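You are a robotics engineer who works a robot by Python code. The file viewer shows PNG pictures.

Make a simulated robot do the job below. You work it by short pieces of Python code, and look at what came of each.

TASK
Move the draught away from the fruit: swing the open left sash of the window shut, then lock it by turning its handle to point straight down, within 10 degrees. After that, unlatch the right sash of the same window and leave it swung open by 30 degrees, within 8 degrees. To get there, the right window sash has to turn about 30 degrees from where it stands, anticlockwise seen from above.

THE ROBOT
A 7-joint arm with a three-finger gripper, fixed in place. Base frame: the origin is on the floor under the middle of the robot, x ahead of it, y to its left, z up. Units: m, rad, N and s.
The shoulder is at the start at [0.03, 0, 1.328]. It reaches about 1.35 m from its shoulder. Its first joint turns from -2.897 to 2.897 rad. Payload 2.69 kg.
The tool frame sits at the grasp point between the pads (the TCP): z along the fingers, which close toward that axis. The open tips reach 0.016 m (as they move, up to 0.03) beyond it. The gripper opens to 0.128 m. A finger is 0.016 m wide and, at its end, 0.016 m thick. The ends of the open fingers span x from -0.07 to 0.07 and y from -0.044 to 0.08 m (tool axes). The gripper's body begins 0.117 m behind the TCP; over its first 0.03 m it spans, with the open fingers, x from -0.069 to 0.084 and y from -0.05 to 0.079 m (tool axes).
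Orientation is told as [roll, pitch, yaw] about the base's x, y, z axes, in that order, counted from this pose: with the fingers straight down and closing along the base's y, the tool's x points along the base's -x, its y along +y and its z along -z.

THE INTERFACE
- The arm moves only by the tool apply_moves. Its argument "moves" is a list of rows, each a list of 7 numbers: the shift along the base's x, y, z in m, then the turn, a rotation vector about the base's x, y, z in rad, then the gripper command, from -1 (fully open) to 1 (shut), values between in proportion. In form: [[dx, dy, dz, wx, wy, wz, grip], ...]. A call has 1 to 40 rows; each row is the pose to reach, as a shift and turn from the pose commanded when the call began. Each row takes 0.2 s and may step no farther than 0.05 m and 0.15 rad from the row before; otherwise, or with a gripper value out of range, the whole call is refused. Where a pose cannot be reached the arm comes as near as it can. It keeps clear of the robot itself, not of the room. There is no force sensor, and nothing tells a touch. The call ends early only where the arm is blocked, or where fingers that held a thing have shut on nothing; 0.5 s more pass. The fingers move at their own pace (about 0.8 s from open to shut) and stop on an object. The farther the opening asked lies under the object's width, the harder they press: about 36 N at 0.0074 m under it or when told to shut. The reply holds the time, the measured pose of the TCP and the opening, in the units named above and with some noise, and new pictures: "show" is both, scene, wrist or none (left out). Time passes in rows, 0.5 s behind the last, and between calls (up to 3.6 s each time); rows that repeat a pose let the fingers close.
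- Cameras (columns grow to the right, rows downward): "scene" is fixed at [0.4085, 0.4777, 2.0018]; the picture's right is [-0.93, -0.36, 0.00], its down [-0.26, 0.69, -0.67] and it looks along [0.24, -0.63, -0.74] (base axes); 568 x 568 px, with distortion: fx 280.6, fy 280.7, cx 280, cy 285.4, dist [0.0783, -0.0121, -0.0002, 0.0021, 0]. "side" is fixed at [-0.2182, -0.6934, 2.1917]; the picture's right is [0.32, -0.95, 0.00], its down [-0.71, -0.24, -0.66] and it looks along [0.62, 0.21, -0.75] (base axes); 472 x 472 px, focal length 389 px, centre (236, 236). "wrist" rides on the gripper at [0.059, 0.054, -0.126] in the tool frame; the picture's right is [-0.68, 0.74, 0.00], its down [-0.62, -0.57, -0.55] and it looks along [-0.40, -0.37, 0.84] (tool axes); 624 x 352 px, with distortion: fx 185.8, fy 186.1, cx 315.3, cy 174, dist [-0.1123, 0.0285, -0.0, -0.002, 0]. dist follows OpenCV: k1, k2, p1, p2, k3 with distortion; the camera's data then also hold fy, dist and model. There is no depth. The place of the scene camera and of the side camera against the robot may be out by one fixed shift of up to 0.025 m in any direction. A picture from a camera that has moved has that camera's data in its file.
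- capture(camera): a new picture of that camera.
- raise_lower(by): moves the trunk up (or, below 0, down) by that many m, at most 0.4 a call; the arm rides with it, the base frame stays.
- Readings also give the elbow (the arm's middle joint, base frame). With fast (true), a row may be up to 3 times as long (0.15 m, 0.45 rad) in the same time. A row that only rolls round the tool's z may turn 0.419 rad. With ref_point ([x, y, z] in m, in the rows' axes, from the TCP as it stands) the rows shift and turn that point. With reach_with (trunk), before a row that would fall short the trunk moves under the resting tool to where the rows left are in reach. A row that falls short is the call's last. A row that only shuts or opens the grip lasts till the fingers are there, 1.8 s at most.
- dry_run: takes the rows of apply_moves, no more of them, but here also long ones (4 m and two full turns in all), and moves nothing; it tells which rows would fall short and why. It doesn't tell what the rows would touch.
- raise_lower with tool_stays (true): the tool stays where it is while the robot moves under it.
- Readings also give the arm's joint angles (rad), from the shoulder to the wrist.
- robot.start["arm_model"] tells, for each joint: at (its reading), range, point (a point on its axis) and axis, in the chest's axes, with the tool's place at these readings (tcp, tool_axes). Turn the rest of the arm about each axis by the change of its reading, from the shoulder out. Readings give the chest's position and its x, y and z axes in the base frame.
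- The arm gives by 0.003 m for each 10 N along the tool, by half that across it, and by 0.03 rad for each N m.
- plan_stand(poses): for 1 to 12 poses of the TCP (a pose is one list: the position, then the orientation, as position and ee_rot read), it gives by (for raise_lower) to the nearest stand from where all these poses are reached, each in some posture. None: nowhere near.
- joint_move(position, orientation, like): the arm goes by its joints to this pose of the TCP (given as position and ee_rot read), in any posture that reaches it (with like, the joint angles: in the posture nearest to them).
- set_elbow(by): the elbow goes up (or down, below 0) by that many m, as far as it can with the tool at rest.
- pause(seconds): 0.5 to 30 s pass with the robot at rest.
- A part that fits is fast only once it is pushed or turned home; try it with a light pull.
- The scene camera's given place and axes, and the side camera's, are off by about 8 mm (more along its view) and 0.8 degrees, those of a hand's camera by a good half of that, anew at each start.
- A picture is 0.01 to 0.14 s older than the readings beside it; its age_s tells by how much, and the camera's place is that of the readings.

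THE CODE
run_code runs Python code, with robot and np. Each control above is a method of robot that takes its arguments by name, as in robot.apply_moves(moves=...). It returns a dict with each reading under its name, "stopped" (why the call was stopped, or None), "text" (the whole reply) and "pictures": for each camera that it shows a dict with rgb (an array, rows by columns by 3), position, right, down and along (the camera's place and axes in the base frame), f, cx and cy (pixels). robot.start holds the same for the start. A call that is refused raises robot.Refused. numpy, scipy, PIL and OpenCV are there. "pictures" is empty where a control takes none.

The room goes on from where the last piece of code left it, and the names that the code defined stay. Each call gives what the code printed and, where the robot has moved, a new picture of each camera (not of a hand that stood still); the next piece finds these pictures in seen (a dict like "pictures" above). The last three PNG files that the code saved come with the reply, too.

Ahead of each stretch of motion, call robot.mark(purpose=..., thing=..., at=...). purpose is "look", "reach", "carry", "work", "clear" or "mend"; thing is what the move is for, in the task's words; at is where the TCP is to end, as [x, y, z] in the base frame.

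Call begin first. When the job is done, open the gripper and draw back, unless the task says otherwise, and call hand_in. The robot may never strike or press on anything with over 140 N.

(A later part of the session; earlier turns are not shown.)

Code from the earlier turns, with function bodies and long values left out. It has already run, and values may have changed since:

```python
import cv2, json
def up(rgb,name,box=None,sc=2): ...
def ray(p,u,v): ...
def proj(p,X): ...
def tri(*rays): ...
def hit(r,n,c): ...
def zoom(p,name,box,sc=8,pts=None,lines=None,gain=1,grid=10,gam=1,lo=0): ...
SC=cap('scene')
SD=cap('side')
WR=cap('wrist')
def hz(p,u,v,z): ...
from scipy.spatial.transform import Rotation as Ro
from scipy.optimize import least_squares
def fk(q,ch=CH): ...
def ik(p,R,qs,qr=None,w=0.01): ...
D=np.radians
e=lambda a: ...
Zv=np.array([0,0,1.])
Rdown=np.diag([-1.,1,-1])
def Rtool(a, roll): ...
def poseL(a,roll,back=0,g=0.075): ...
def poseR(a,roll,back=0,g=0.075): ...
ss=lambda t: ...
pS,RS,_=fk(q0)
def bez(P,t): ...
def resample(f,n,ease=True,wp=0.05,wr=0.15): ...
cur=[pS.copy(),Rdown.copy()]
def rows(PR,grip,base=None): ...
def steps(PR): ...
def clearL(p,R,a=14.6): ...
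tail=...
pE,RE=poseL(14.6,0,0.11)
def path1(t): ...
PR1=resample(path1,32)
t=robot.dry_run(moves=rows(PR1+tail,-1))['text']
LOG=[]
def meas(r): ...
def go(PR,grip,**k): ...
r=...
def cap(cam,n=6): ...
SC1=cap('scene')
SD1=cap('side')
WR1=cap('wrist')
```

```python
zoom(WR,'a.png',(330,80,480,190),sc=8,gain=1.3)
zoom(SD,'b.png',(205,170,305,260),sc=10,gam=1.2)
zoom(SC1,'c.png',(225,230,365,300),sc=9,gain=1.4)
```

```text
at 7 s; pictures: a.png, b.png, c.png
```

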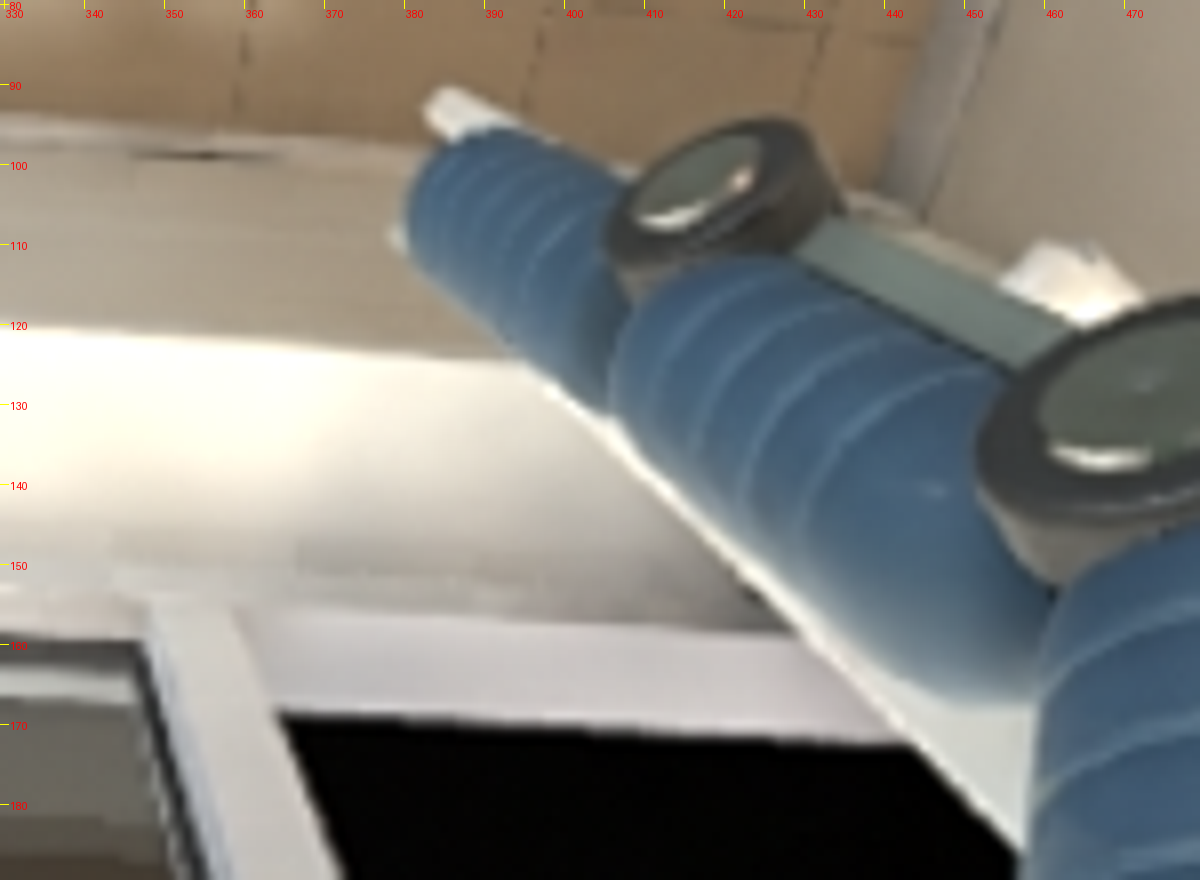

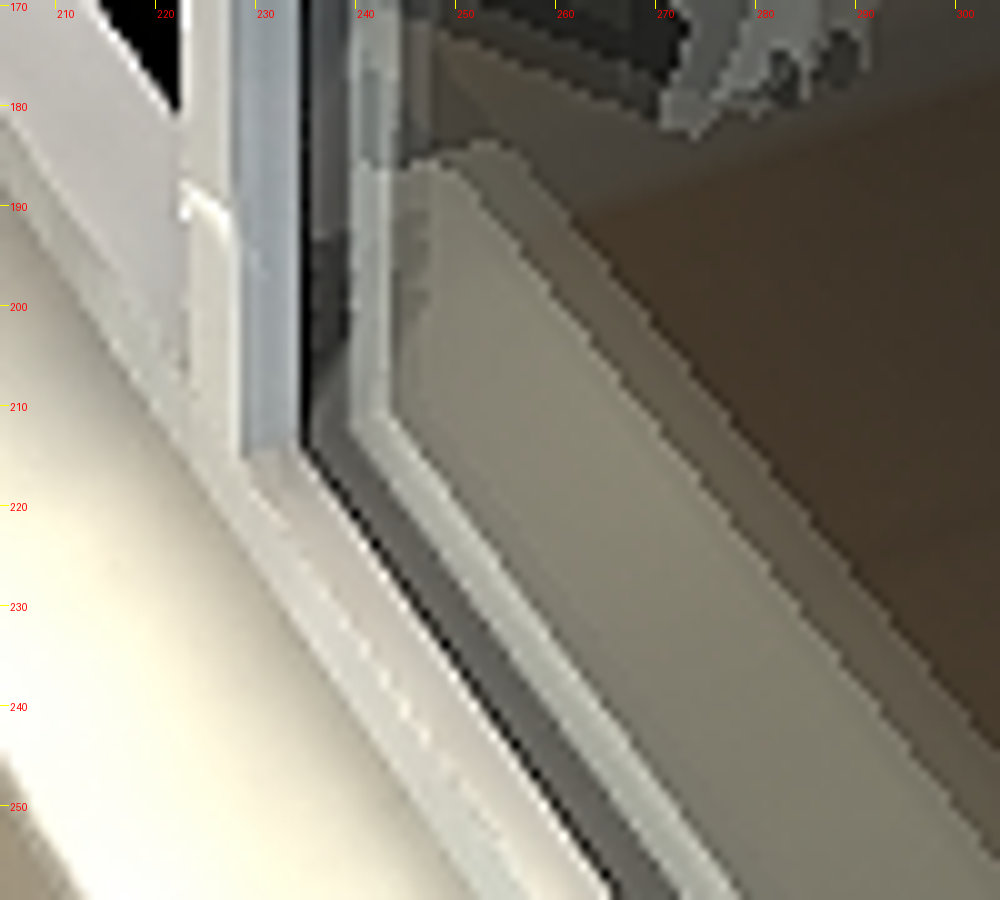

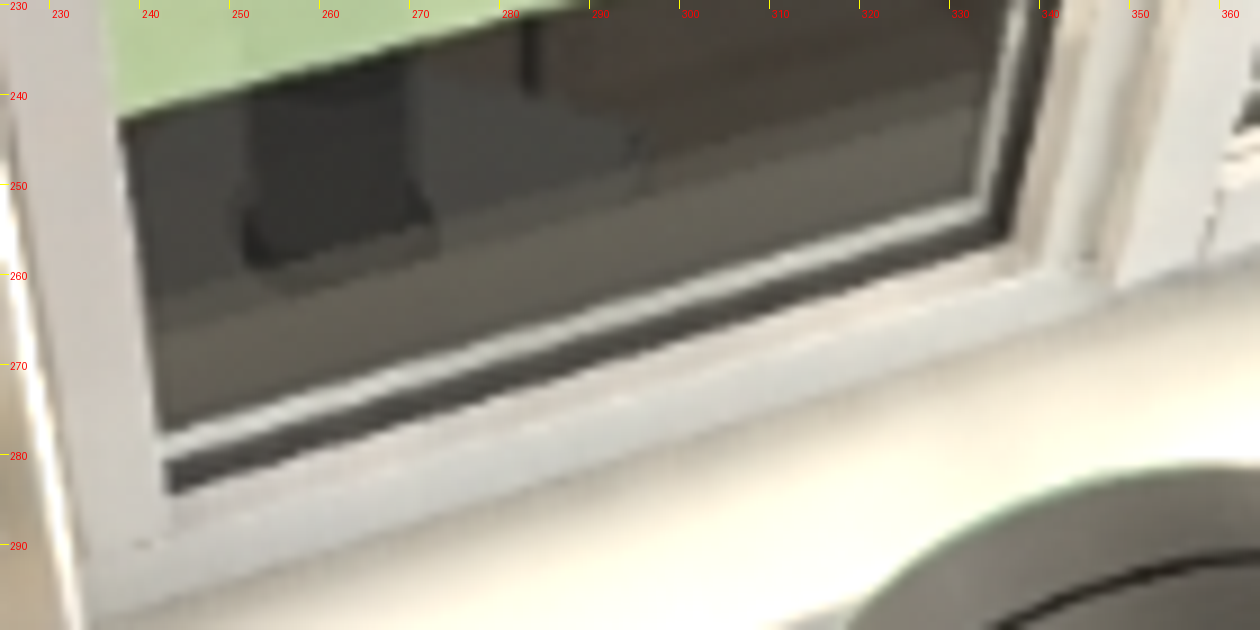

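```python
cR=np.stack([WR['right'],WR['down'],WR['along']],1)
camT_R=Rdown.T@cR; camT_p=Rdown.T@(np.array(WR['position'])-pS)
print(camT_R.T,camT_p)
def toolpose(p):
    R=np.stack([p['right'],p['down'],p['along']],1)@camT_R.T
    R=Ro.from_matrix(R).as_matrix()
    return np.array(p['position'])-R@np.array([0.059,0.054,-0.1263]),R
print(toolpose(WR)[0],toolpose(WR1)[0],Ro.from_matrix(toolpose(WR1)[1]@cur[1].T).as_rotvec())
PAR=dict(cx=0.688,cy=-0.457,aw=44.2,U=0.855,aL=14.6,sf=0.555,s1=0.495,s2=0.06,s0=0.005,tf=-0.005,zb=0.975,g1=0.495,g2=0.06,tg=-0.035,zg=1.035,tg2=-0.055,zg2=1.035,
 sh=0.525,th=0.045,zh=1.375,L=0.13,tl=0.04,rw=0.014,rh=0.034,tr=0.005,hz1=1.08,hz2=1.0,mu=0.24,mv=-0.05,mz=1.0,mv2=-0.07,mz2=1.0,su=0.9,sv=0.14,sz=0.955,ru=0.88,rv=0.09)
for c in 'SDW':
    for i in range(6): PAR[c+str(i)]=0.
def corr(p,P,c):
    d=np.array([P[c+str(i)] for i in range(6)]);R=np.stack([p['right'],p['down'],p['along']],1)
    q=dict(p);q['position']=np.array(p['position'])+R@d[:3];R2=R@Ro.from_rotvec(d[3:]).as_matrix()
    q['right'],q['down'],q['along']=R2.T;return q
def W(P,u,v,z): return np.array([P['cx'],P['cy'],z])+u*e(P['aw'])+v*e(P['aw']+90)
def SL(P,s,t,z,a=None):
    a=P['aL'] if a is None else a
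    return W(P,P['U'],0,z)-s*e(a)+t*e(a+90)
def SR(P,s,t,z,a=None):
    a=P['aw'] if a is None else a
    return W(P,-P['U'],0,z)+s*e(a)+t*e(a+90)
VIEW={'SC':(SC,'S'),'SD':(SD,'D'),'WR':(WR,'W'),'WR1':(WR1,'W')}
TP0=toolpose(WR);TP1=toolpose(WR1)
def tip(TP,a,r=0.072,z=0.0155): return TP[0]+TP[1]@np.array([r*np.cos(D(a)),r*np.sin(D(a)),z])
OBS=[
("SL(P,sf,tf,zb)",dict(SC=(241,349.7),SD=(154.2,222.7),WR=(385,90.3),WR1=(233,252.5)),.6),
("SL(P,s1,tf,zb)",dict(SC=(225.4,348.5),WR1=(213.7,242)),.6),
("SL(P,s2,tf,zb)",dict(SC=(119.7,338.5)),.8),
("SL(P,s0,tf,zb)",dict(SC=(106.3,337.8)),.8),
("SL(P,g1,tg,zg)",dict(WR1=(230,220.3)),.4),
("SL(P,g1,tg2,zg2)",dict(WR1=(232.3,212.7)),.5),
("SL(P,g2,tg,zg)",dict(SC=(119.2,322.6)),.4),
("SL(P,g2,tg2,zg2)",dict(SC=(122.2,318.2),WR1=(22.3,79.3)),.6),
("SL(P,0,0,hz1)",dict(SC=(91,322.3)),.7),("SL(P,0,0,hz2)",dict(SC=(101,334.5)),1),
("SL(P,sh-rw,tr,zh+rh)",dict(WR1=(361,141.8),SC=(211.5,276.3)),.8),
("SL(P,sh+rw,tr,zh+rh)",dict(WR1=(370.3,154.5),SC=(221.3,276.7)),.8),
("SL(P,sh-rw,tr,zh-rh)",dict(WR1=(329,165.5)),.8),("SL(P,sh+rw,tr,zh-rh)",dict(WR1=(339.5,177)),1.2),
("SL(P,sh-L,tl,zh)",dict(WR1=(298.2,110.8),SC=(173.3,288.2)),.6),
("SL(P,sh,th,zh)",dict(SC=(215.5,292),SD=(126,139),WR1=(355,171),WR=(465,111.5)),1.2),
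("SR(P,sf,tf,zb)",dict(SC=(348.6,261.5),SD=(294.6,326.3)),.6),
("SR(P,s1,tf,zb)",dict(SC=(358.2,258.5),SD=(304.3,339.7)),.6),
("SR(P,s2,tf,zb)",dict(SC=(424,238)),1),
("SR(P,g1,tg,zg)",dict(SD=(315.8,327.5)),.4),("SR(P,g1,tg2,zg2)",dict(SD=(322.3,324.5)),.5),
("SR(P,g2,tg,zg)",dict(SC=(423,226),WR=(128,153),WR1=(363.2,200.5)),.5),
("SR(P,g2,tg2,zg2)",dict(SC=(419.2,223.2),WR=(130.3,157.2),WR1=(361.3,198.3)),.6),
("SR(P,0,0,hz1)",dict(SC=(441.8,218.5)),.8),("SR(P,0,0,hz2)",dict(SC=(435.5,230.5)),1),
("SR(P,sh,th,zh)",dict(SC=(378.7,194.3),SD=(303,266.5),WR1=(390,171)),.9),
("SR(P,sh,tl,zh-L)",dict(SC=(370.5,220.5),SD=(299,295),WR1=(371,182.3)),.8),
("W(P,mu,mv,mz)",dict(SD=(234.3,214.3),WR=(347,159.7)),.4),("W(P,-mu,mv,mz)",dict(SC=(336.5,256),WR=(237.7,154.8)),.4),
("W(P,mu,mv2,mz2)",dict(SD=(239.3,212.3)),.5),("W(P,-mu,mv2,mz2)",dict(SC=(334.3,253),WR=(239,159)),.5),
("W(P,-su,sv,sz)",dict(SC=(452,251),WR=(106,112.7),WR1=(366.5,224.3)),1),("W(P,su,sv,sz)",dict(SC=(92.5,374.5)),1.2),
("W(P,-ru,rv,sz)",dict(SC=(443,245),WR=(116.3,125.5),WR1=(363.5,218)),.8),("W(P,ru,rv,sz)",dict(SC=(98.5,358.5)),1),
("tip(TP0,90)",dict(SC=(320.5,200.8),SD=(116,117.3)),.6),("tip(TP0,210)",dict(SC=(309.2,175.3),SD=(164.3,112.5),WR=(331.3,217.5)),.7),("tip(TP0,330)",dict(SC=(356.5,184.3),SD=(141.8,138.3)),.6),
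("tip(TP0,330)",dict(WR=(234,137)),1.2),("tip(TP0,90)",dict(WR=(390,105.5)),1.5),
("tip(TP1,90)",dict(SC=(162.7,295.2),SD=(103.8,105.1)),.6),("tip(TP1,210)",dict(SC=(196.8,323.8),SD=(106.1,140.5)),.6),("tip(TP1,330)",dict(SD=(115.2,122)),.6),
]
LINES=[] # (expr of point, expr of direction, view, pixels, sigma)
PRI={}
_cc={}
def ev(x,P):
    if x not in _cc:_cc[x]=compile(x,'x','eval')
    return eval(_cc[x],globals(),{**P,'P':P})
def fit(verbose=True):
    keys=list(PAR)
    def res(x,show=False):
        P=dict(zip(keys,x));V={k:corr(p,P,c) for k,(p,c) in VIEW.items()};out=[]
        for ex,ob,sg in OBS:
            X=ev(ex,P)
            for k,uv in ob.items():
                d=proj(V[k],X)[0]-uv;out+=list(d/sg)
                if show and np.linalg.norm(d)>1.6*sg: print(ex,k,d)
        for ex,dx,k,xy,sg in LINES:
            X=ev(ex,P);dd=ev(dx,P);v=V[k];n=np.cross(X-v['position'],dd);n=np.array([n@v['right'],n@v['down'],n@v['along']]);n/=np.hypot(n[0],n[1])
            d=(xy@n[:2]+n[2])*v['f'];out+=list(d/sg)
            if show: print('line',ex,k,np.round(d,1))
        for c,sp,sr in (('S',.014,.01),('D',.014,.01),('W',.003,.006)):
            out+=[P[c+str(i)]/(sp if i<3 else sr) for i in range(6)]
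        out+=[(P[k]-m)/sg for k,(m,sg) in PRI.items()]
        return np.array(out)
    r=least_squares(res,np.array([PAR[k] for k in keys],float),loss='soft_l1',f_scale=1.5,x_scale='jac')
    PAR.update(zip(keys,r.x));C=np.linalg.pinv(r.jac.T@r.jac);sd=np.sqrt(np.diag(C))
    if verbose:
        res(r.x,True);print('rms',np.sqrt(np.mean(r.fun**2)));print(', '.join(f'{k}={v:.4f}±{s_:.4f}' for k,v,s_ in zip(keys,r.x,sd)))
    return keys,r.x,C
F=fit()
def unc(ex):
    keys,x,C=F;S=np.random.multivariate_normal(x,C,200);A=np.array([ev(ex,dict(zip(keys,a))) for a in S]);print(ex,ev(ex,PAR),A.std(0))
for ex in ["SL(P,0,0,0)","SR(P,0,0,0)","SL(P,sh,tl,zh)","SL(P,sh-.075,tl,zh)","SL(P,sh,tl,zh,aw)","SR(P,sh,tl,zh)"]: unc(ex)
```

```text
[[-0.6762  0.7367  0.0009]
 [-0.6164 -0.5651 -0.5483]
 [-0.4034 -0.3714  0.8362]] [ 0.0593  0.054  -0.127 ]
[ 0.5335 -0.1875  1.6438] [0.8324 0.1735 1.3744] [0.0014 0.0056 0.0002]
SL(P,g1,tg2,zg2) WR1 [0.8965 0.1823]
SL(P,sh,th,zh) WR [-2.3478  0.9505]
SR(P,sh,tl,zh-L) SD [-0.148  -2.3416]
tip(TP1,90) SC [-0.1061  1.1251]
rms 0.6656285803055227
cx=0.6788±0.0021, cy=-0.4673±0.0033, aw=45.0538±0.1279, U=0.8651±0.0037, aL=15.0501±0.2104, sf=0.5563±0.0042, s1=0.4968±0.0042, s2=0.0587±0.0051, s0=0.0045±0.0054, tf=-0.0054±0.0033, zb=0.9697±0.0025, g1=0.4933±0.0042, g2=0.0656±0.0054, tg=-0.0397±0.0042, zg=1.0324±0.0039, tg2=-0.0663±0.0043, zg2=1.0304±0.0040, sh=0.5266±0.0041, th=0.0401±0.0035, zh=1.3679±0.0009, L=0.1213±0.0012, tl=0.0368±0.0034, rw=0.0148±0.0008, rh=0.0324±0.0008, tr=0.0032±0.0036, hz1=1.0828±0.0048, hz2=1.0023±0.0061, mu=0.2660±0.0024, mv=-0.0559±0.0047, mz=0.9796±0.0047, mv2=-0.0802±0.0048, mz2=0.9797±0.0047, su=0.9197±0.0053, sv=0.1195±0.0046, sz=0.9302±0.0045, ru=0.9030±0.0047, rv=0.0584±0.0042, S0=0.0016±0.0016, S1=0.0113±0.0022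, S2=0.0147±0.0018, S3=0.0042±0.0021, S4=0.0016±0.0015, S5=-0.0151±0.0019, D0=0.0048±0.0033, D1=0.0139±0.0035, D2=-0.0090±0.0053, D3=0.0065±0.0024, D4=0.0048±0.0024, D5=-0.0023±0.0019, W0=-0.0028±0.0007, W1=-0.0009±0.0007, W2=0.0005±0.0011, W3=-0.0107±0.0014, W4=0.0057±0.0014, W5=-0.0099±0.0021
SL(P,0,0,0) [1.2899 0.145  0.    ] [0.0047 0.0023 0.    ]
SR(P,0,0,0) [ 0.0677 -1.0795  0.    ] [0.0027 0.0055 0.    ]
SL(P,sh,tl,zh) [0.7718 0.0438 1.3679] [0.001  0.0019 0.0009]
SL(P,sh-.075,tl,zh) [0.8443 0.0633 1.3679] [0.001  0.0019 0.0009]
SL(P,sh,tl,zh,aw) [ 0.8919 -0.2017  1.3679] [0.0015 0.0024 0.0008]
SR(P,sh,tl,zh) [ 0.4136 -0.6808  1.3679] [0.0018 0.0031 0.0008]
at 7 s; pictures: none, as the robot has not moved
```

```python
a,B,_=fk(np.array(r['joint angles']));print(a,Ro.from_matrix(B@cur[1].T).as_rotvec())
from scipy.ndimage import map_coordinates
def undist(p,uv):
    K=np.array([[p['f'],0,p['cx']],[0,p.get('fy',p['f']),p['cy']],[0,0,1]])
    return cv2.undistortPointsIter(np.array(uv,float)[:,None],K,np.array(p.get('dist',np.zeros(5)),float),None,None,(3,100,1e-9))[:,0]
def edge(v,X0,dd,ts,side,w=2.2,thr=8):
    # edge that goes dark->bright in 3D direction side
    g=np.asarray(v['rgb']).mean(2);out=[]
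    for t in ts:
        X=X0+dd*t;a,b,c=proj(v,[X,X+dd*.003,X+side*.003])
        if not(4<a[0]<g.shape[1]-5 and 4<a[1]<g.shape[0]-5): continue
        T=(b-a)/np.linalg.norm(b-a);N=np.array([-T[1],T[0]]);N*=np.sign(N@(c-a))
        k=np.arange(-w-.5,w+.51,.1);pp=a+k[:,None,None]*N+np.arange(-2,2.1,.5)[None,:,None]*T
        pr=map_coordinates(g,[pp[...,1],pp[...,0]],order=3).mean(1);gr=pr[10:]-pr[:-10];i=gr.argmax()
        if gr[i]>thr and 0<i<len(gr)-1: out.append(a+N*k[i+5])
    return np.array(out)
_corr=corr
def corr(p,P,c):
    for x in c.split('+'): p=_corr(p,P,x)
    return p
def addview(k,p,sp=.001,sr=.003):
    VIEW[k]=(p,'W+'+k+'_')
    for i in range(6): PAR[k+'_'+str(i)]=0.;PRI[k+'_'+str(i)]=(0,sp if i<3 else sr)
addview('WR',WR);addview('WR1',WR1);VIEW['WT']=(WR,'W')
for ex,ob,sg in OBS:
    if ex.startswith('tip') and 'WR' in ob: ob['WT']=ob.pop('WR')
def V(k): return corr(VIEW[k][0],PAR,VIEW[k][1])
def addline(ex,dx,k,ts,side,sg=.5,thr=15,w=2.2):
    uv=edge(V(k),ev(ex,PAR),ev(dx,PAR),ts,ev(side,PAR),thr=thr,w=w)
    if len(uv): LINES.append((ex,dx,k,undist(VIEW[k][0],uv),sg))
VIEW['SC1']=(SC1,'S')
LINES.clear();ls=np.linspace
addline("SL(P,g2,tg,zg)","Zv",'SC',ls(.03,.6,8),"e(aL)")
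addline("SL(P,g2,tg,zg)","-e(aL)",'SC',ls(.02,.38,6),"-Zv")
addline("SL(P,g2,tg,zg)","-e(aL)",'WR1',[.03,.08,.13,.18,.22,.38,.41],"-Zv")
addline("SL(P,g1,tg,zg)","Zv",'WR1',[.02,.08,.14,.2,.26,.3,.38,.42,.5,.54,.57],"-e(aL)")
addline("SR(P,g2,tg,zg)","Zv",'SC1',ls(.03,1.,10),"-e(aw)")
addline("SR(P,g2,tg,zg)","e(aw)",'SC1',ls(.03,.38,6),"-Zv")
addline("SR(P,g2,tg,zg)","e(aw)",'SD',ls(.03,.4,6),"-Zv")
addline("SR(P,g1,tg,zg)","Zv",'SD',ls(.03,.95,10),"e(aw)")
addline("SR(P,g2,tg,zg)","Zv",'WR',ls(.03,.5,6),"-e(aw)")
addline("SR(P,g2,tg,zg)","Zv",'WR1',ls(.03,.4,5),"-e(aw)")
addline("W(P,-mu,mv,mz)","Zv",'SC1',ls(.03,1.,10),"-e(aw)")
addline("W(P,-mu,mv,mz)","e(aw)",'SC1',ls(.03,.48,6),"-Zv")
addline("W(P,-mu,mv,mz)","e(aw)",'SD',ls(.12,.5,6),"-Zv")
addline("W(P,-mu,mv,mz)","e(aw)",'WR',ls(.03,.5,6),"-Zv")
addline("W(P,mu,mv,mz)","Zv",'SD',ls(.03,.75,8),"e(aw)")
addline("W(P,mu,mv,mz)","Zv",'WR',ls(.03,.85,8),"e(aw)")
addline("W(P,-mu,mv,mz)","Zv",'WR',ls(.03,.5,6),"-e(aw)")
F=fit()
for ex in ["SL(P,0,0,0)","SR(P,0,0,0)","SL(P,sh,tl,zh)","SL(P,sh-.075,tl,zh)","SL(P,sh,tl,zh,aw)","SR(P,sh,tl,zh)"]: unc(ex)
def boxlines(v,f,r0,r1,r2):
    out=[]
    import itertools
    C=list(itertools.product((0,1),repeat=3))
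    for a in C:
        for b in C:
            if a<b and sum(abs(np.subtract(a,b)))==1:
                A=f(r0[a[0]],r1[a[1]],r2[a[2]]);B=f(r0[b[0]],r1[b[1]],r2[b[2]]);out.append(proj(v,np.linspace(A,B,8)))
    return out
P=PAR
for k,nm,box,sc in (('WR1','a.png',(280,90,390,200),9),('SC','b.png',(160,260,240,310),12),('SD','c.png',(110,110,150,155),18)):
    f=lambda s_,t,z:SL(P,s_,t,z)
    zoom(V(k),nm,box,sc=sc,lines=boxlines(V(k),f,(P['sh']-P['L'],P['sh']+.008),(P['tl']-.006,P['tl']+.006),(P['zh']-.008,P['zh']+.008))+boxlines(V(k),f,(P['sh']-P['rw'],P['sh']+P['rw']),(P['tf'],P['tr']),(P['zh']-P['rh'],P['zh']+P['rh'])))
```

```text
[0.8314 0.1731 1.375 ] [0.0019 0.006  0.0002]
SL(P,g1,tg2,zg2) WR1 [1.0899 0.4183]
SL(P,sh,th,zh) WR [-2.1741  0.8119]
SR(P,sh,tl,zh-L) SD [-0.147  -2.3503]
line SL(P,g2,tg,zg) SC [-0.2 -0.1 -0.1  0.   0.  -0.   0.1  0.1]
line SL(P,g2,tg,zg) SC [ 0.   0.2 -0.2  0.   0.1 -0.2]
line SL(P,g2,tg,zg) WR1 [-0.2  0.   0.  -0.   0.1  0.1  0.1]
line SL(P,g1,tg,zg) WR1 [ 0.1  0.   0.1  0.1 -0.   0.   0.  -0.   0.1 -0.1  0. ]
line SR(P,g2,tg,zg) SC1 [-0.1 -0.  -0.   0.1 -0.   0.  -0.1 -0.1]
line SR(P,g2,tg,zg) SC1 [-0.2 -0.1 -0.2 -0.2 -0.2 -0.1]
line SR(P,g2,tg,zg) SD [ 0.  -0.1  0.   0.   0.1  0.1]
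line SR(P,g1,tg,zg) SD [-0.2 -0.1 -0.2 -0.1  0.  -0.1  0.   0.  -0.   0.1]
line SR(P,g2,tg,zg) WR [-0.2 -0.2 -0.1  0.1]
line SR(P,g2,tg,zg) WR1 [-0.1  0.1  0.2  0.2  0.1]
line W(P,-mu,mv,mz) SC1 [ 0.1  0.   0.   0.  -0.  -0.  -0.  -0.1  0.1]
line W(P,-mu,mv,mz) SC1 [-0.1 -0.1  0.  -0.2  0.  -0.1]
line W(P,-mu,mv,mz) SD [ 0.   0.   0.1  0.1 -0.  -0. ]
line W(P,-mu,mv,mz) WR [ 0.1  0.1 -0.4 -0.2  0.   0.1]
line W(P,mu,mv,mz) SD [ 0.   0.1  0.   0.1  0.  -0.   0.  -0. ]
line W(P,mu,mv,mz) WR [-0.2  0.1 -0.1  0.1 -0.1 -0.1]
line W(P,-mu,mv,mz) WR [ 0.1 -0.   0.   0.2  0.2 -0.1]
rms 0.5244509593921036
cx=0.6785±0.0020, cy=-0.4669±0.0020, aw=45.0784±0.1236, U=0.8648±0.0028, aL=15.0714±0.1685, sf=0.5561±0.0031, s1=0.4965±0.0032, s2=0.0585±0.0043, s0=0.0043±0.0046, tf=-0.0052±0.0025, zb=0.9698±0.0024, g1=0.4942±0.0030, g2=0.0641±0.0041, tg=-0.0399±0.0032, zg=1.0307±0.0034, tg2=-0.0667±0.0034, zg2=1.0290±0.0035, sh=0.5262±0.0031, th=0.0399±0.0028, zh=1.3680±0.0013, L=0.1213±0.0011, tl=0.0369±0.0028, rw=0.0148±0.0008, rh=0.0324±0.0008, tr=0.0033±0.0029, hz1=1.0834±0.0039, hz2=1.0030±0.0053, mu=0.2670±0.0015, mv=-0.0560±0.0032, mz=0.9781±0.0032, mv2=-0.0807±0.0037, mz2=0.9783±0.0038, su=0.9194±0.0050, sv=0.1198±0.0042, sz=0.9308±0.0044, ru=0.9027±0.0045, rv=0.0587±0.0037, S0=0.0017±0.0017, S1=0.0118±0.0016, S2=0.0142±0.0017, S3=0.0046±0.0016, S4=0.0016±0.0018, S5=-0.0156±0.0016, D0=0.0058±0.0026, D1=0.0136±0.0028, D2=-0.0087±0.0046, D3=0.0062±0.0020, D4=0.0037±0.0016, D5=-0.0017±0.0017, W0=-0.0025±0.0007, W1=-0.0005±0.0007, W2=0.0008±0.0011, W3=-0.0083±0.0027, W4=0.0043±0.0024, W5=-0.0098±0.0025, WR_0=-0.0000±0.0009, WR_1=0.0002±0.0009, WR_2=0.0004±0.0010, WR_3=-0.0007±0.0024, WR_4=0.0009±0.0025, WR_5=-0.0003±0.0023, WR1_0=0.0002±0.0009, WR1_1=0.0003±0.0009, WR1_2=-0.0009±0.0011, WR1_3=-0.0019±0.0025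, WR1_4=0.0007±0.0025, WR1_5=-0.0015±0.0023
SL(P,0,0,0) [1.2891 0.1455 0.    ] [0.0036 0.0022 0.    ]
SR(P,0,0,0) [ 0.0678 -1.0792  0.    ] [0.0031 0.0038 0.    ]
SL(P,sh,tl,zh) [0.7714 0.0442 1.368 ] [0.0011 0.0018 0.0011]
SL(P,sh-.075,tl,zh) [0.8439 0.0638 1.368 ] [0.0011 0.0019 0.0013]
SL(P,sh,tl,zh,aw) [ 0.8915 -0.2011  1.368 ] [0.0018 0.0021 0.0012]
SR(P,sh,tl,zh) [ 0.4133 -0.6806  1.368 ] [0.0024 0.0026 0.0014]
at 7 s; pictures: a.png, b.png, c.png
```

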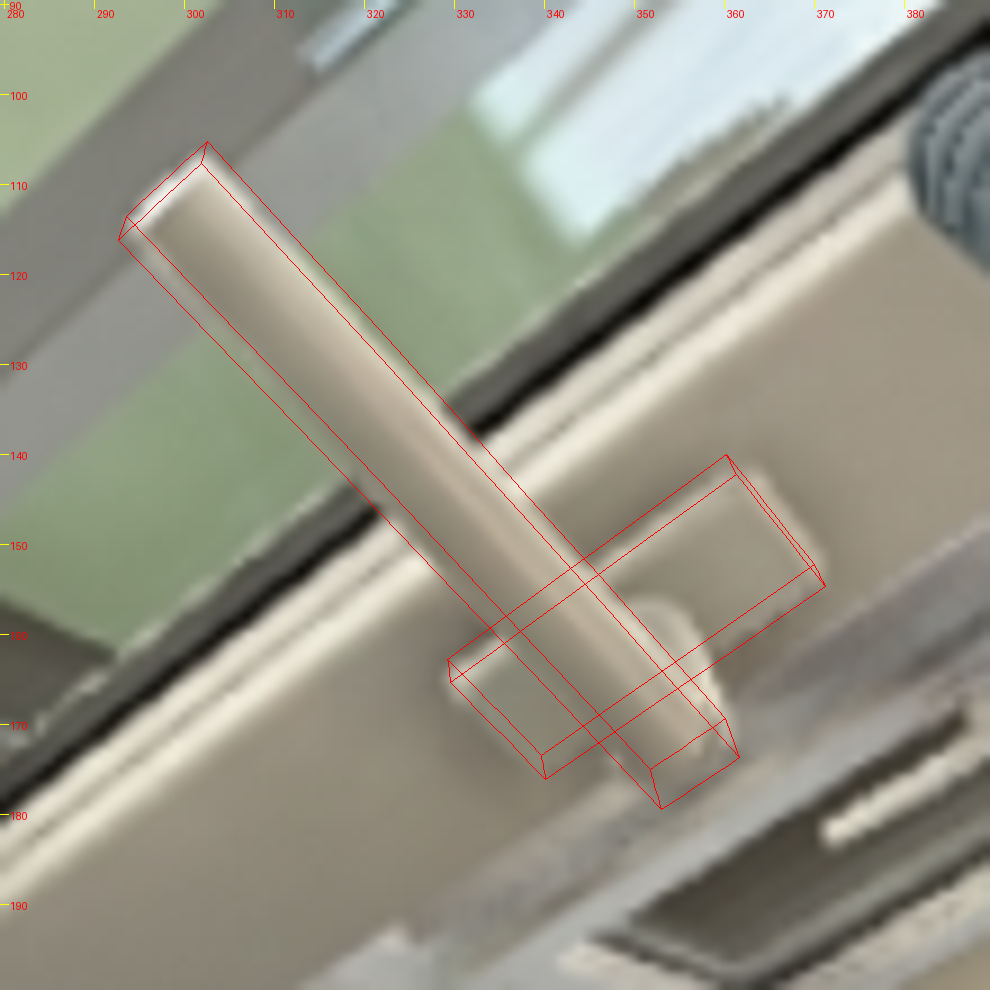

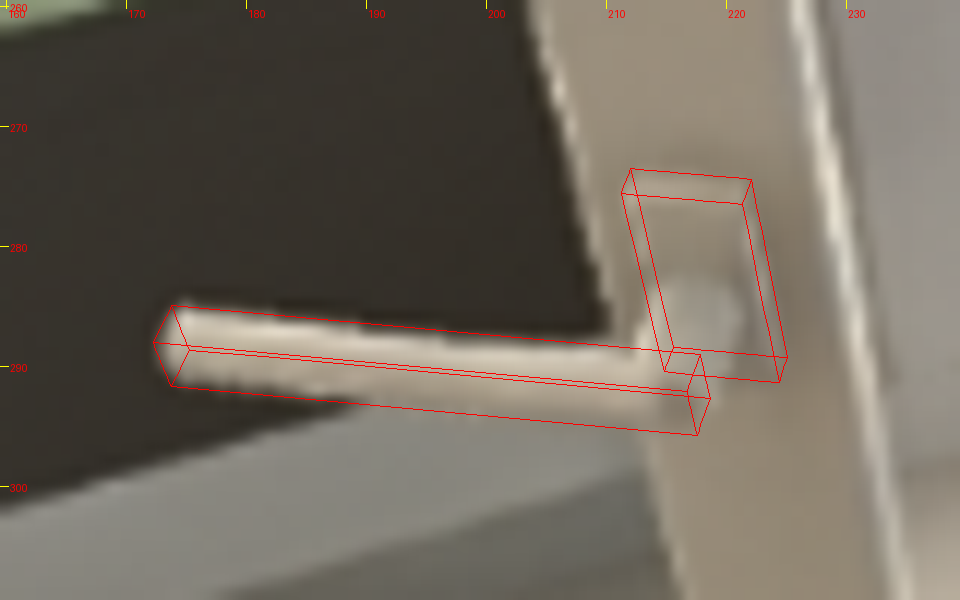

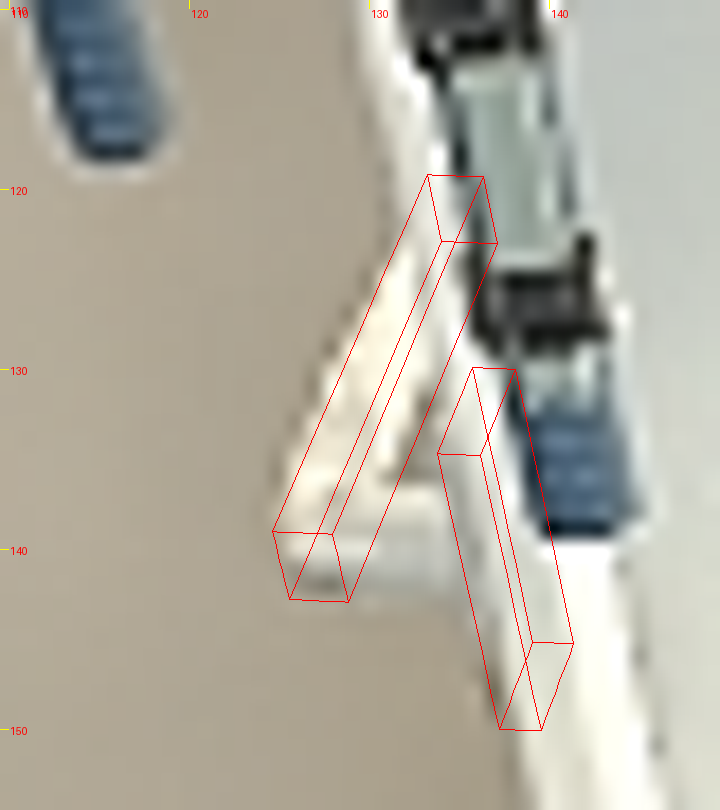

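```python
def poseL(a,roll,back=0,g=0.08,dy=0.006,dz=0.010,P=None):
    P=P or PAR;R=Rtool(a,roll);hub=SL(P,P['sh'],P['tl']+back+dz,P['zh'],a)
    return hub+g*R[:,0]-dy*R[:,1],R
def poseR(a,roll,back=0,g=0.08,dy=0.006,dz=0.007,P=None):
    P=P or PAR;R=Rtool(a,roll);hub=SR(P,P['sh'],P['tl']+back+dz,P['zh'],a)
    return hub+g*R[:,0]-dy*R[:,1],R
def lin(A,B):
    w=Ro.from_matrix(B[1]@A[1].T).as_rotvec();a=A[0].copy();RA=A[1].copy()
    return lambda t:(a+(B[0]-a)*t,Ro.from_rotvec(w*t).as_matrix()@RA)
G=poseL(PAR['aL'],0)
PR=resample(lin(cur,G),6);print(steps(PR))
robot.mark(purpose='reach',thing='handle of the left sash',at=[float(x) for x in G[0]])
r=go(PR,[-0.8,-0.6,-0.4,-0.2,-0.1,-0.1])
WR2=cap('wrist');addview('WR2',WR2)
def handleL(v,a,roll,P=None):
    P=P or PAR;R=Rtool(a,roll);hub=SL(P,P['sh'],P['tl'],P['zh'],a)
    return boxlines(v,lambda x,y,z:hub+R@np.array([x,y,z]),(-.008,P['L']),(-.008,.008),(-.006,.006))+boxlines(v,lambda s_,t,z:SL(P,s_,t,z,a),(P['sh']-P['rw'],P['sh']+P['rw']),(P['tf'],P['tr']),(P['zh']-P['rh'],P['zh']+P['rh']))
def handleR(v,a,roll,P=None):
    P=P or PAR;R=Rtool(a,roll);hub=SR(P,P['sh'],P['tl'],P['zh'],a)
    return boxlines(v,lambda x,y,z:hub+R@np.array([x,y,z]),(-.008,P['L']),(-.008,.008),(-.006,.006))+boxlines(v,lambda s_,t,z:SR(P,s_,t,z,a),(P['sh']-P['rw'],P['sh']+P['rw']),(P['tf'],P['tr']),(P['zh']-P['rh'],P['zh']+P['rh']))
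zoom(WR2,'a.png',(230,90,410,250),sc=6,lines=handleL(V('WR2'),PAR['aL'],0))
```

```text
(np.float64(0.025048505006797065), 0.002056661641787662)
time: 8.7
position: [0.8464, 0.0721, 1.3612]
ee_rot: [1.57, 0.003, -2.881]
opening: 0.0695
joint angles: [-0.433, 0.478, 0.658, 1.117, 1.679, -1.702, 0.689]
elbow: [0.3907, 0.1684, 1.6471]
joints allow a turn about the tool's z of: [2.443, -3.665]
trunk travel left (down, up): [-0.275, 0.075]
chest position: [0.0001, 0.0003, 1.3281]
chest axes: [[1.0, 0.0, -0.0001], [0.0, 1.0, 0.0001], [0.0001, -0.0001, 1.0]]
stopped None cmd [0.8461 0.0747 1.362 ] err(tool axes) [-0.0004 -0.0008  0.0026] rot err [ 0.0008 -0.0025  0.003 ]
at 9 s; pictures: scene, wrist, side, a.png
```

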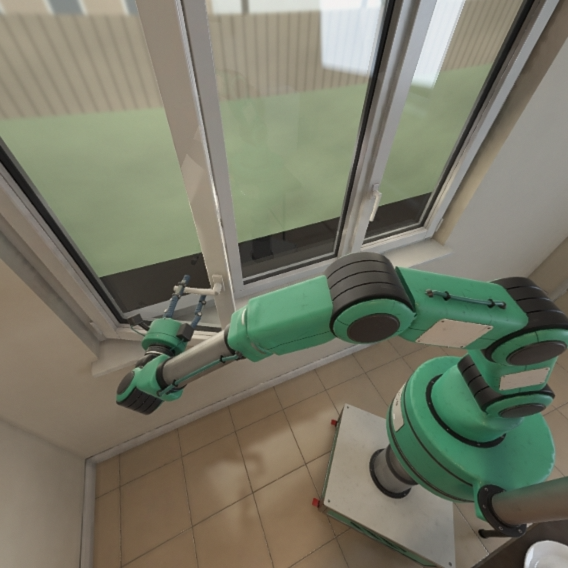

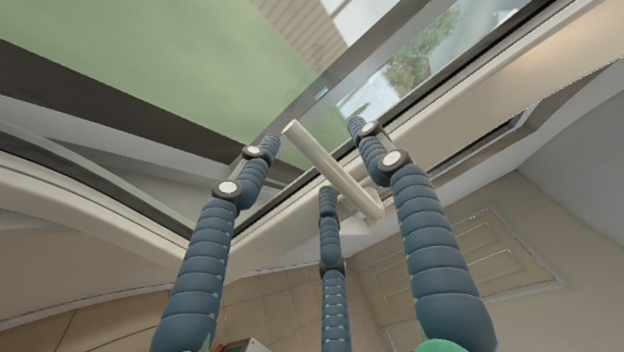

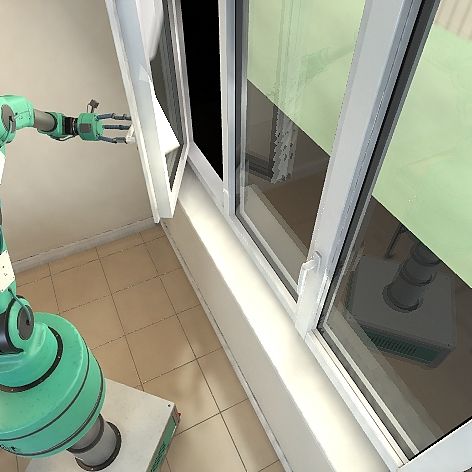

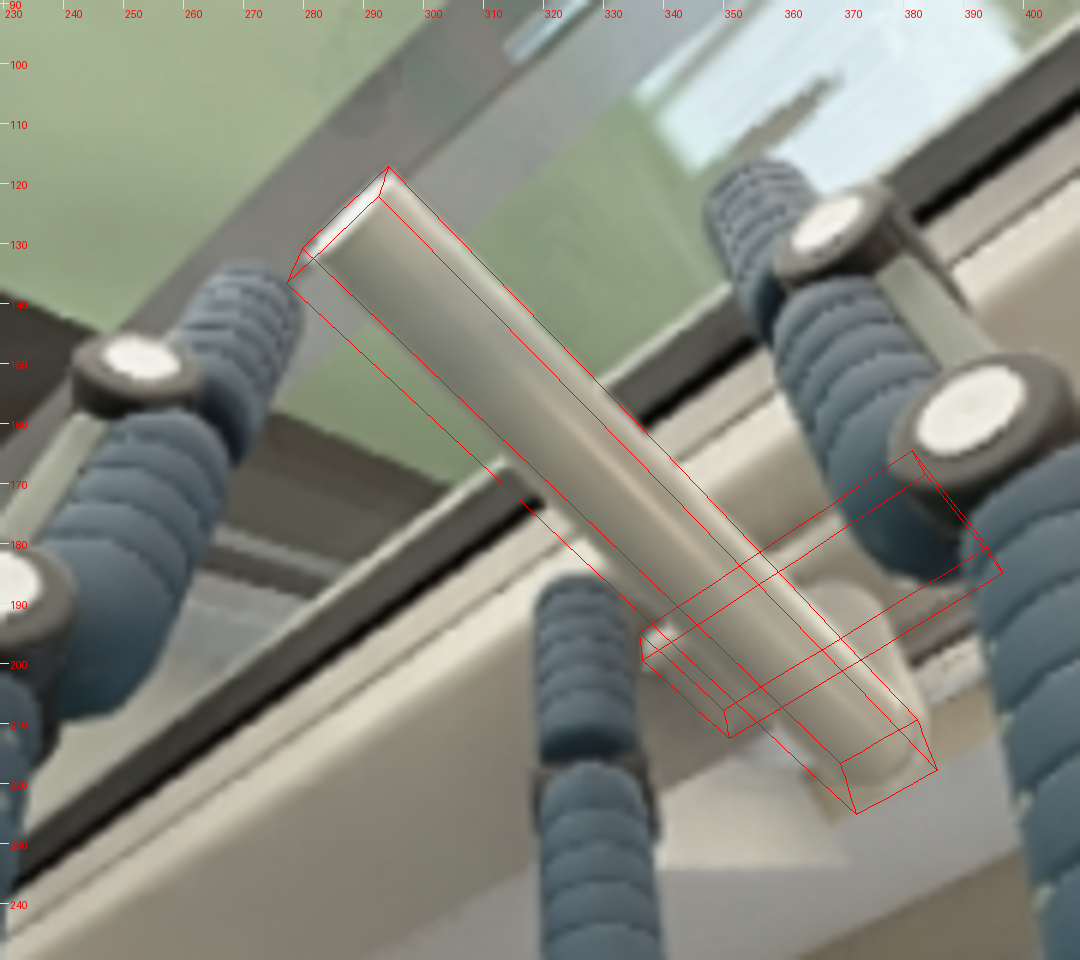

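```python
r=go([G],1)
WR3=cap('wrist');SC3=cap('scene');SD3=cap('side')
zoom(WR3,'a.png',(230,90,410,250),sc=6,lines=handleL(corr(WR3,PAR,'W'),PAR['aL'],0))
zoom(SC3,'b.png',(150,255,240,335),sc=10)
```

```text
time: 10.1
position: [0.8469, 0.0724, 1.3614]
ee_rot: [1.57, 0.001, -2.881]
opening: 0.0266
joint angles: [-0.433, 0.478, 0.658, 1.115, 1.679, -1.702, 0.688]
elbow: [0.3907, 0.1684, 1.6471]
joints allow a turn about the tool's z of: [2.443, -3.665]
trunk travel left (down, up): [-0.275, 0.075]
chest position: [0.0002, 0.0005, 1.3281]
chest axes: [[1.0, 0.0, -0.0001], [0.0, 1.0, -0.0001], [0.0001, 0.0001, 1.0]]
stopped None cmd [0.8461 0.0747 1.362 ] err(tool axes) [ 0.0002 -0.0006  0.0024] rot err [ 0.0008 -0.0025  0.001 ]
at 10 s; pictures: scene, wrist, side, a.png, b.png
```

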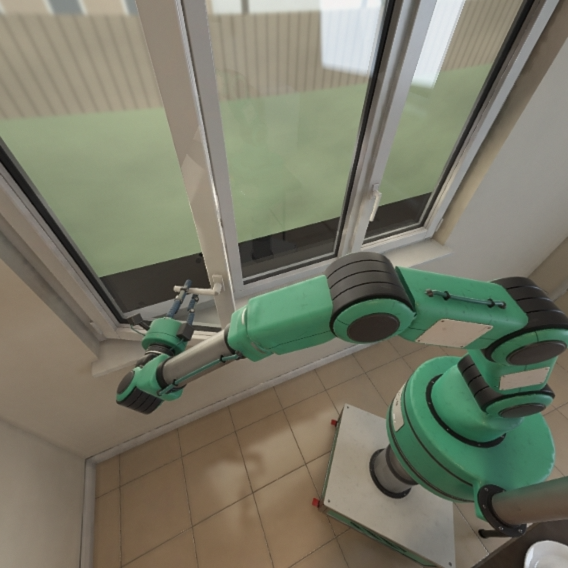

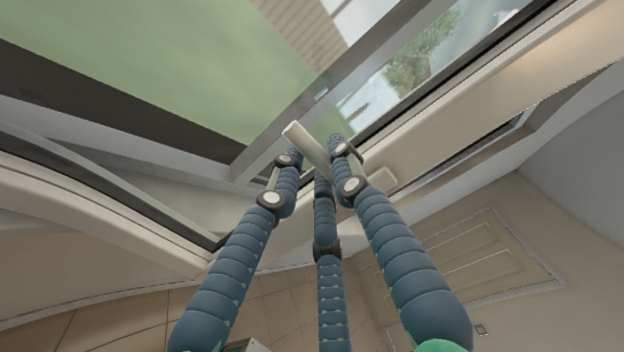

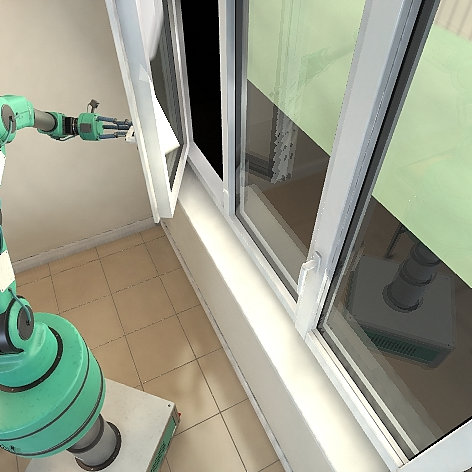

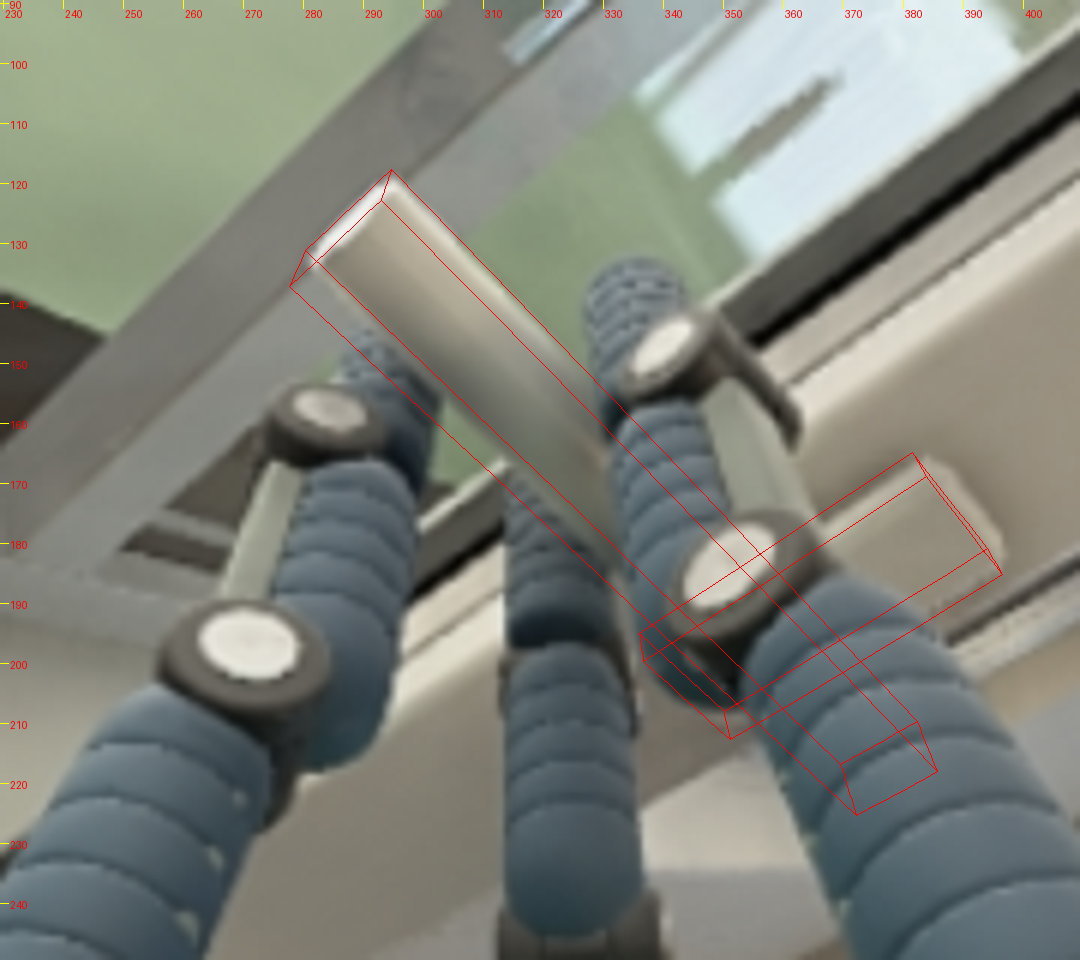

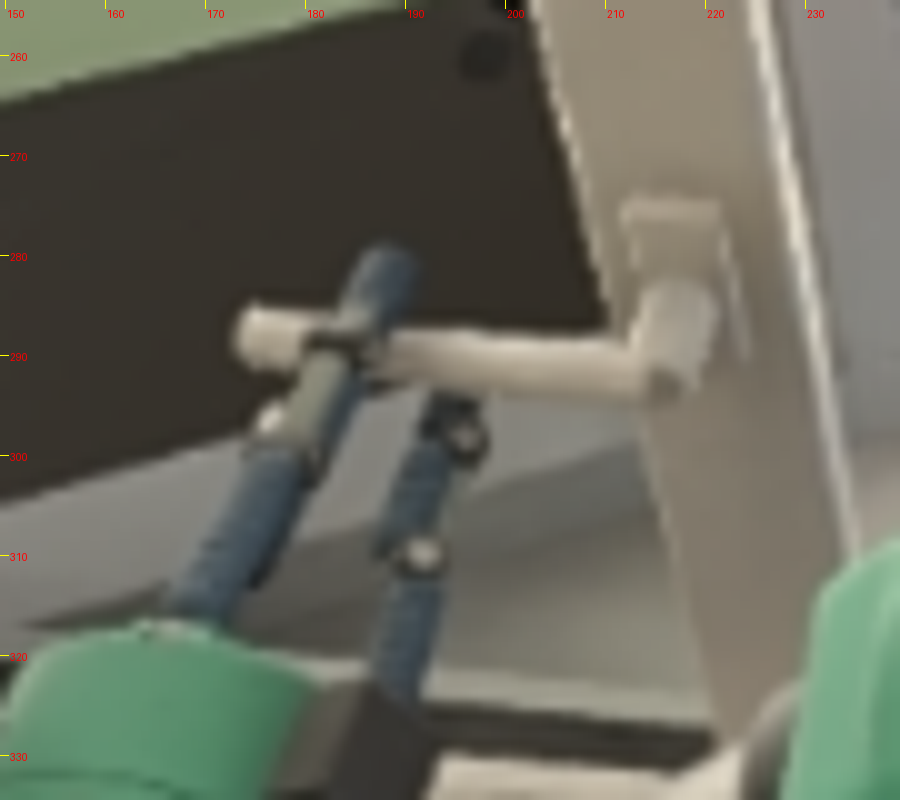

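```python
a0=PAR['aL'];a1=PAR['aw']+0.2
w=np.array([.3,.65,1,1,1,1,1,1,.9,.7,.5,.3,.15,.08]);u=np.cumsum(w)/w.sum()
PR=[poseL(a0+(a1-a0)*t,0) for t in u];print(steps(PR))
P_L=dict(PAR)
robot.mark(purpose='work',thing='left sash',at=[float(x) for x in PR[-1][0]])
r=go(PR,1)
a,B,_=fk(np.array(r['joint angles']));print('fk err',cur[1].T@(a-cur[0]),cur[1].T@Ro.from_matrix(B@cur[1].T).as_rotvec())
WR4=cap('wrist');SC4=cap('scene');SD4=cap('side')
def sashlines(v,f,a,P=None):
    P=P or PAR
    F_=lambda s_,t,z:f(P,s_,t,z,a)
    return boxlines(v,F_,(P['s0'],P['sf']),(P['tf'],P['tf']),(P['zb'],2.0))+boxlines(v,F_,(P['g2'],P['g1']),(P['tg'],P['tg']),(P['zg'],2.0))
zoom(WR4,'a.png',(230,90,410,250),sc=6,lines=handleL(corr(WR4,PAR,'W'),PAR['aw'],0))
v=corr(SC4,PAR,'S');zoom(v,'b.png',(90,200,260,345),sc=7,lines=handleL(v,PAR['aw'],0)+sashlines(v,SL,PAR['aw']))
v=corr(SD4,PAR,'D');zoom(v,'c.png',(150,90,260,230),sc=8,lines=handleL(v,PAR['aw'],0)+sashlines(v,SL,PAR['aw']),gam=1.5)
```

```text
(np.float64(0.024686551655177417), 0.055032586947387115)
time: 13.2
position: [0.9404, -0.1395, 1.3614]
ee_rot: [1.577, 0.001, -2.353]
opening: 0.0266
joint angles: [-0.082, 0.253, 0.784, 1.339, 1.014, -1.108, 0.942]
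elbow: [0.3587, 0.0266, 1.6957]
joints allow a turn about the tool's z of: [2.269, -4.014]
trunk travel left (down, up): [-0.275, 0.075]
chest position: [-0.0021, -0.0004, 1.3285]
chest axes: [[1.0, 0.0, 0.0007], [0.0, 1.0, 0.0002], [-0.0007, -0.0002, 1.0]]
stopped None cmd [ 0.9419 -0.1386  1.362 ] err(tool axes) [-0.0017 -0.0006 -0.0004] rot err [-0.0062 -0.0017  0.001 ]
fk err [-0.001   0.0007 -0.0009] [-0.0058 -0.0003  0.    ]
at 13 s; pictures: scene, wrist, side, a.png, b.png, c.png
```

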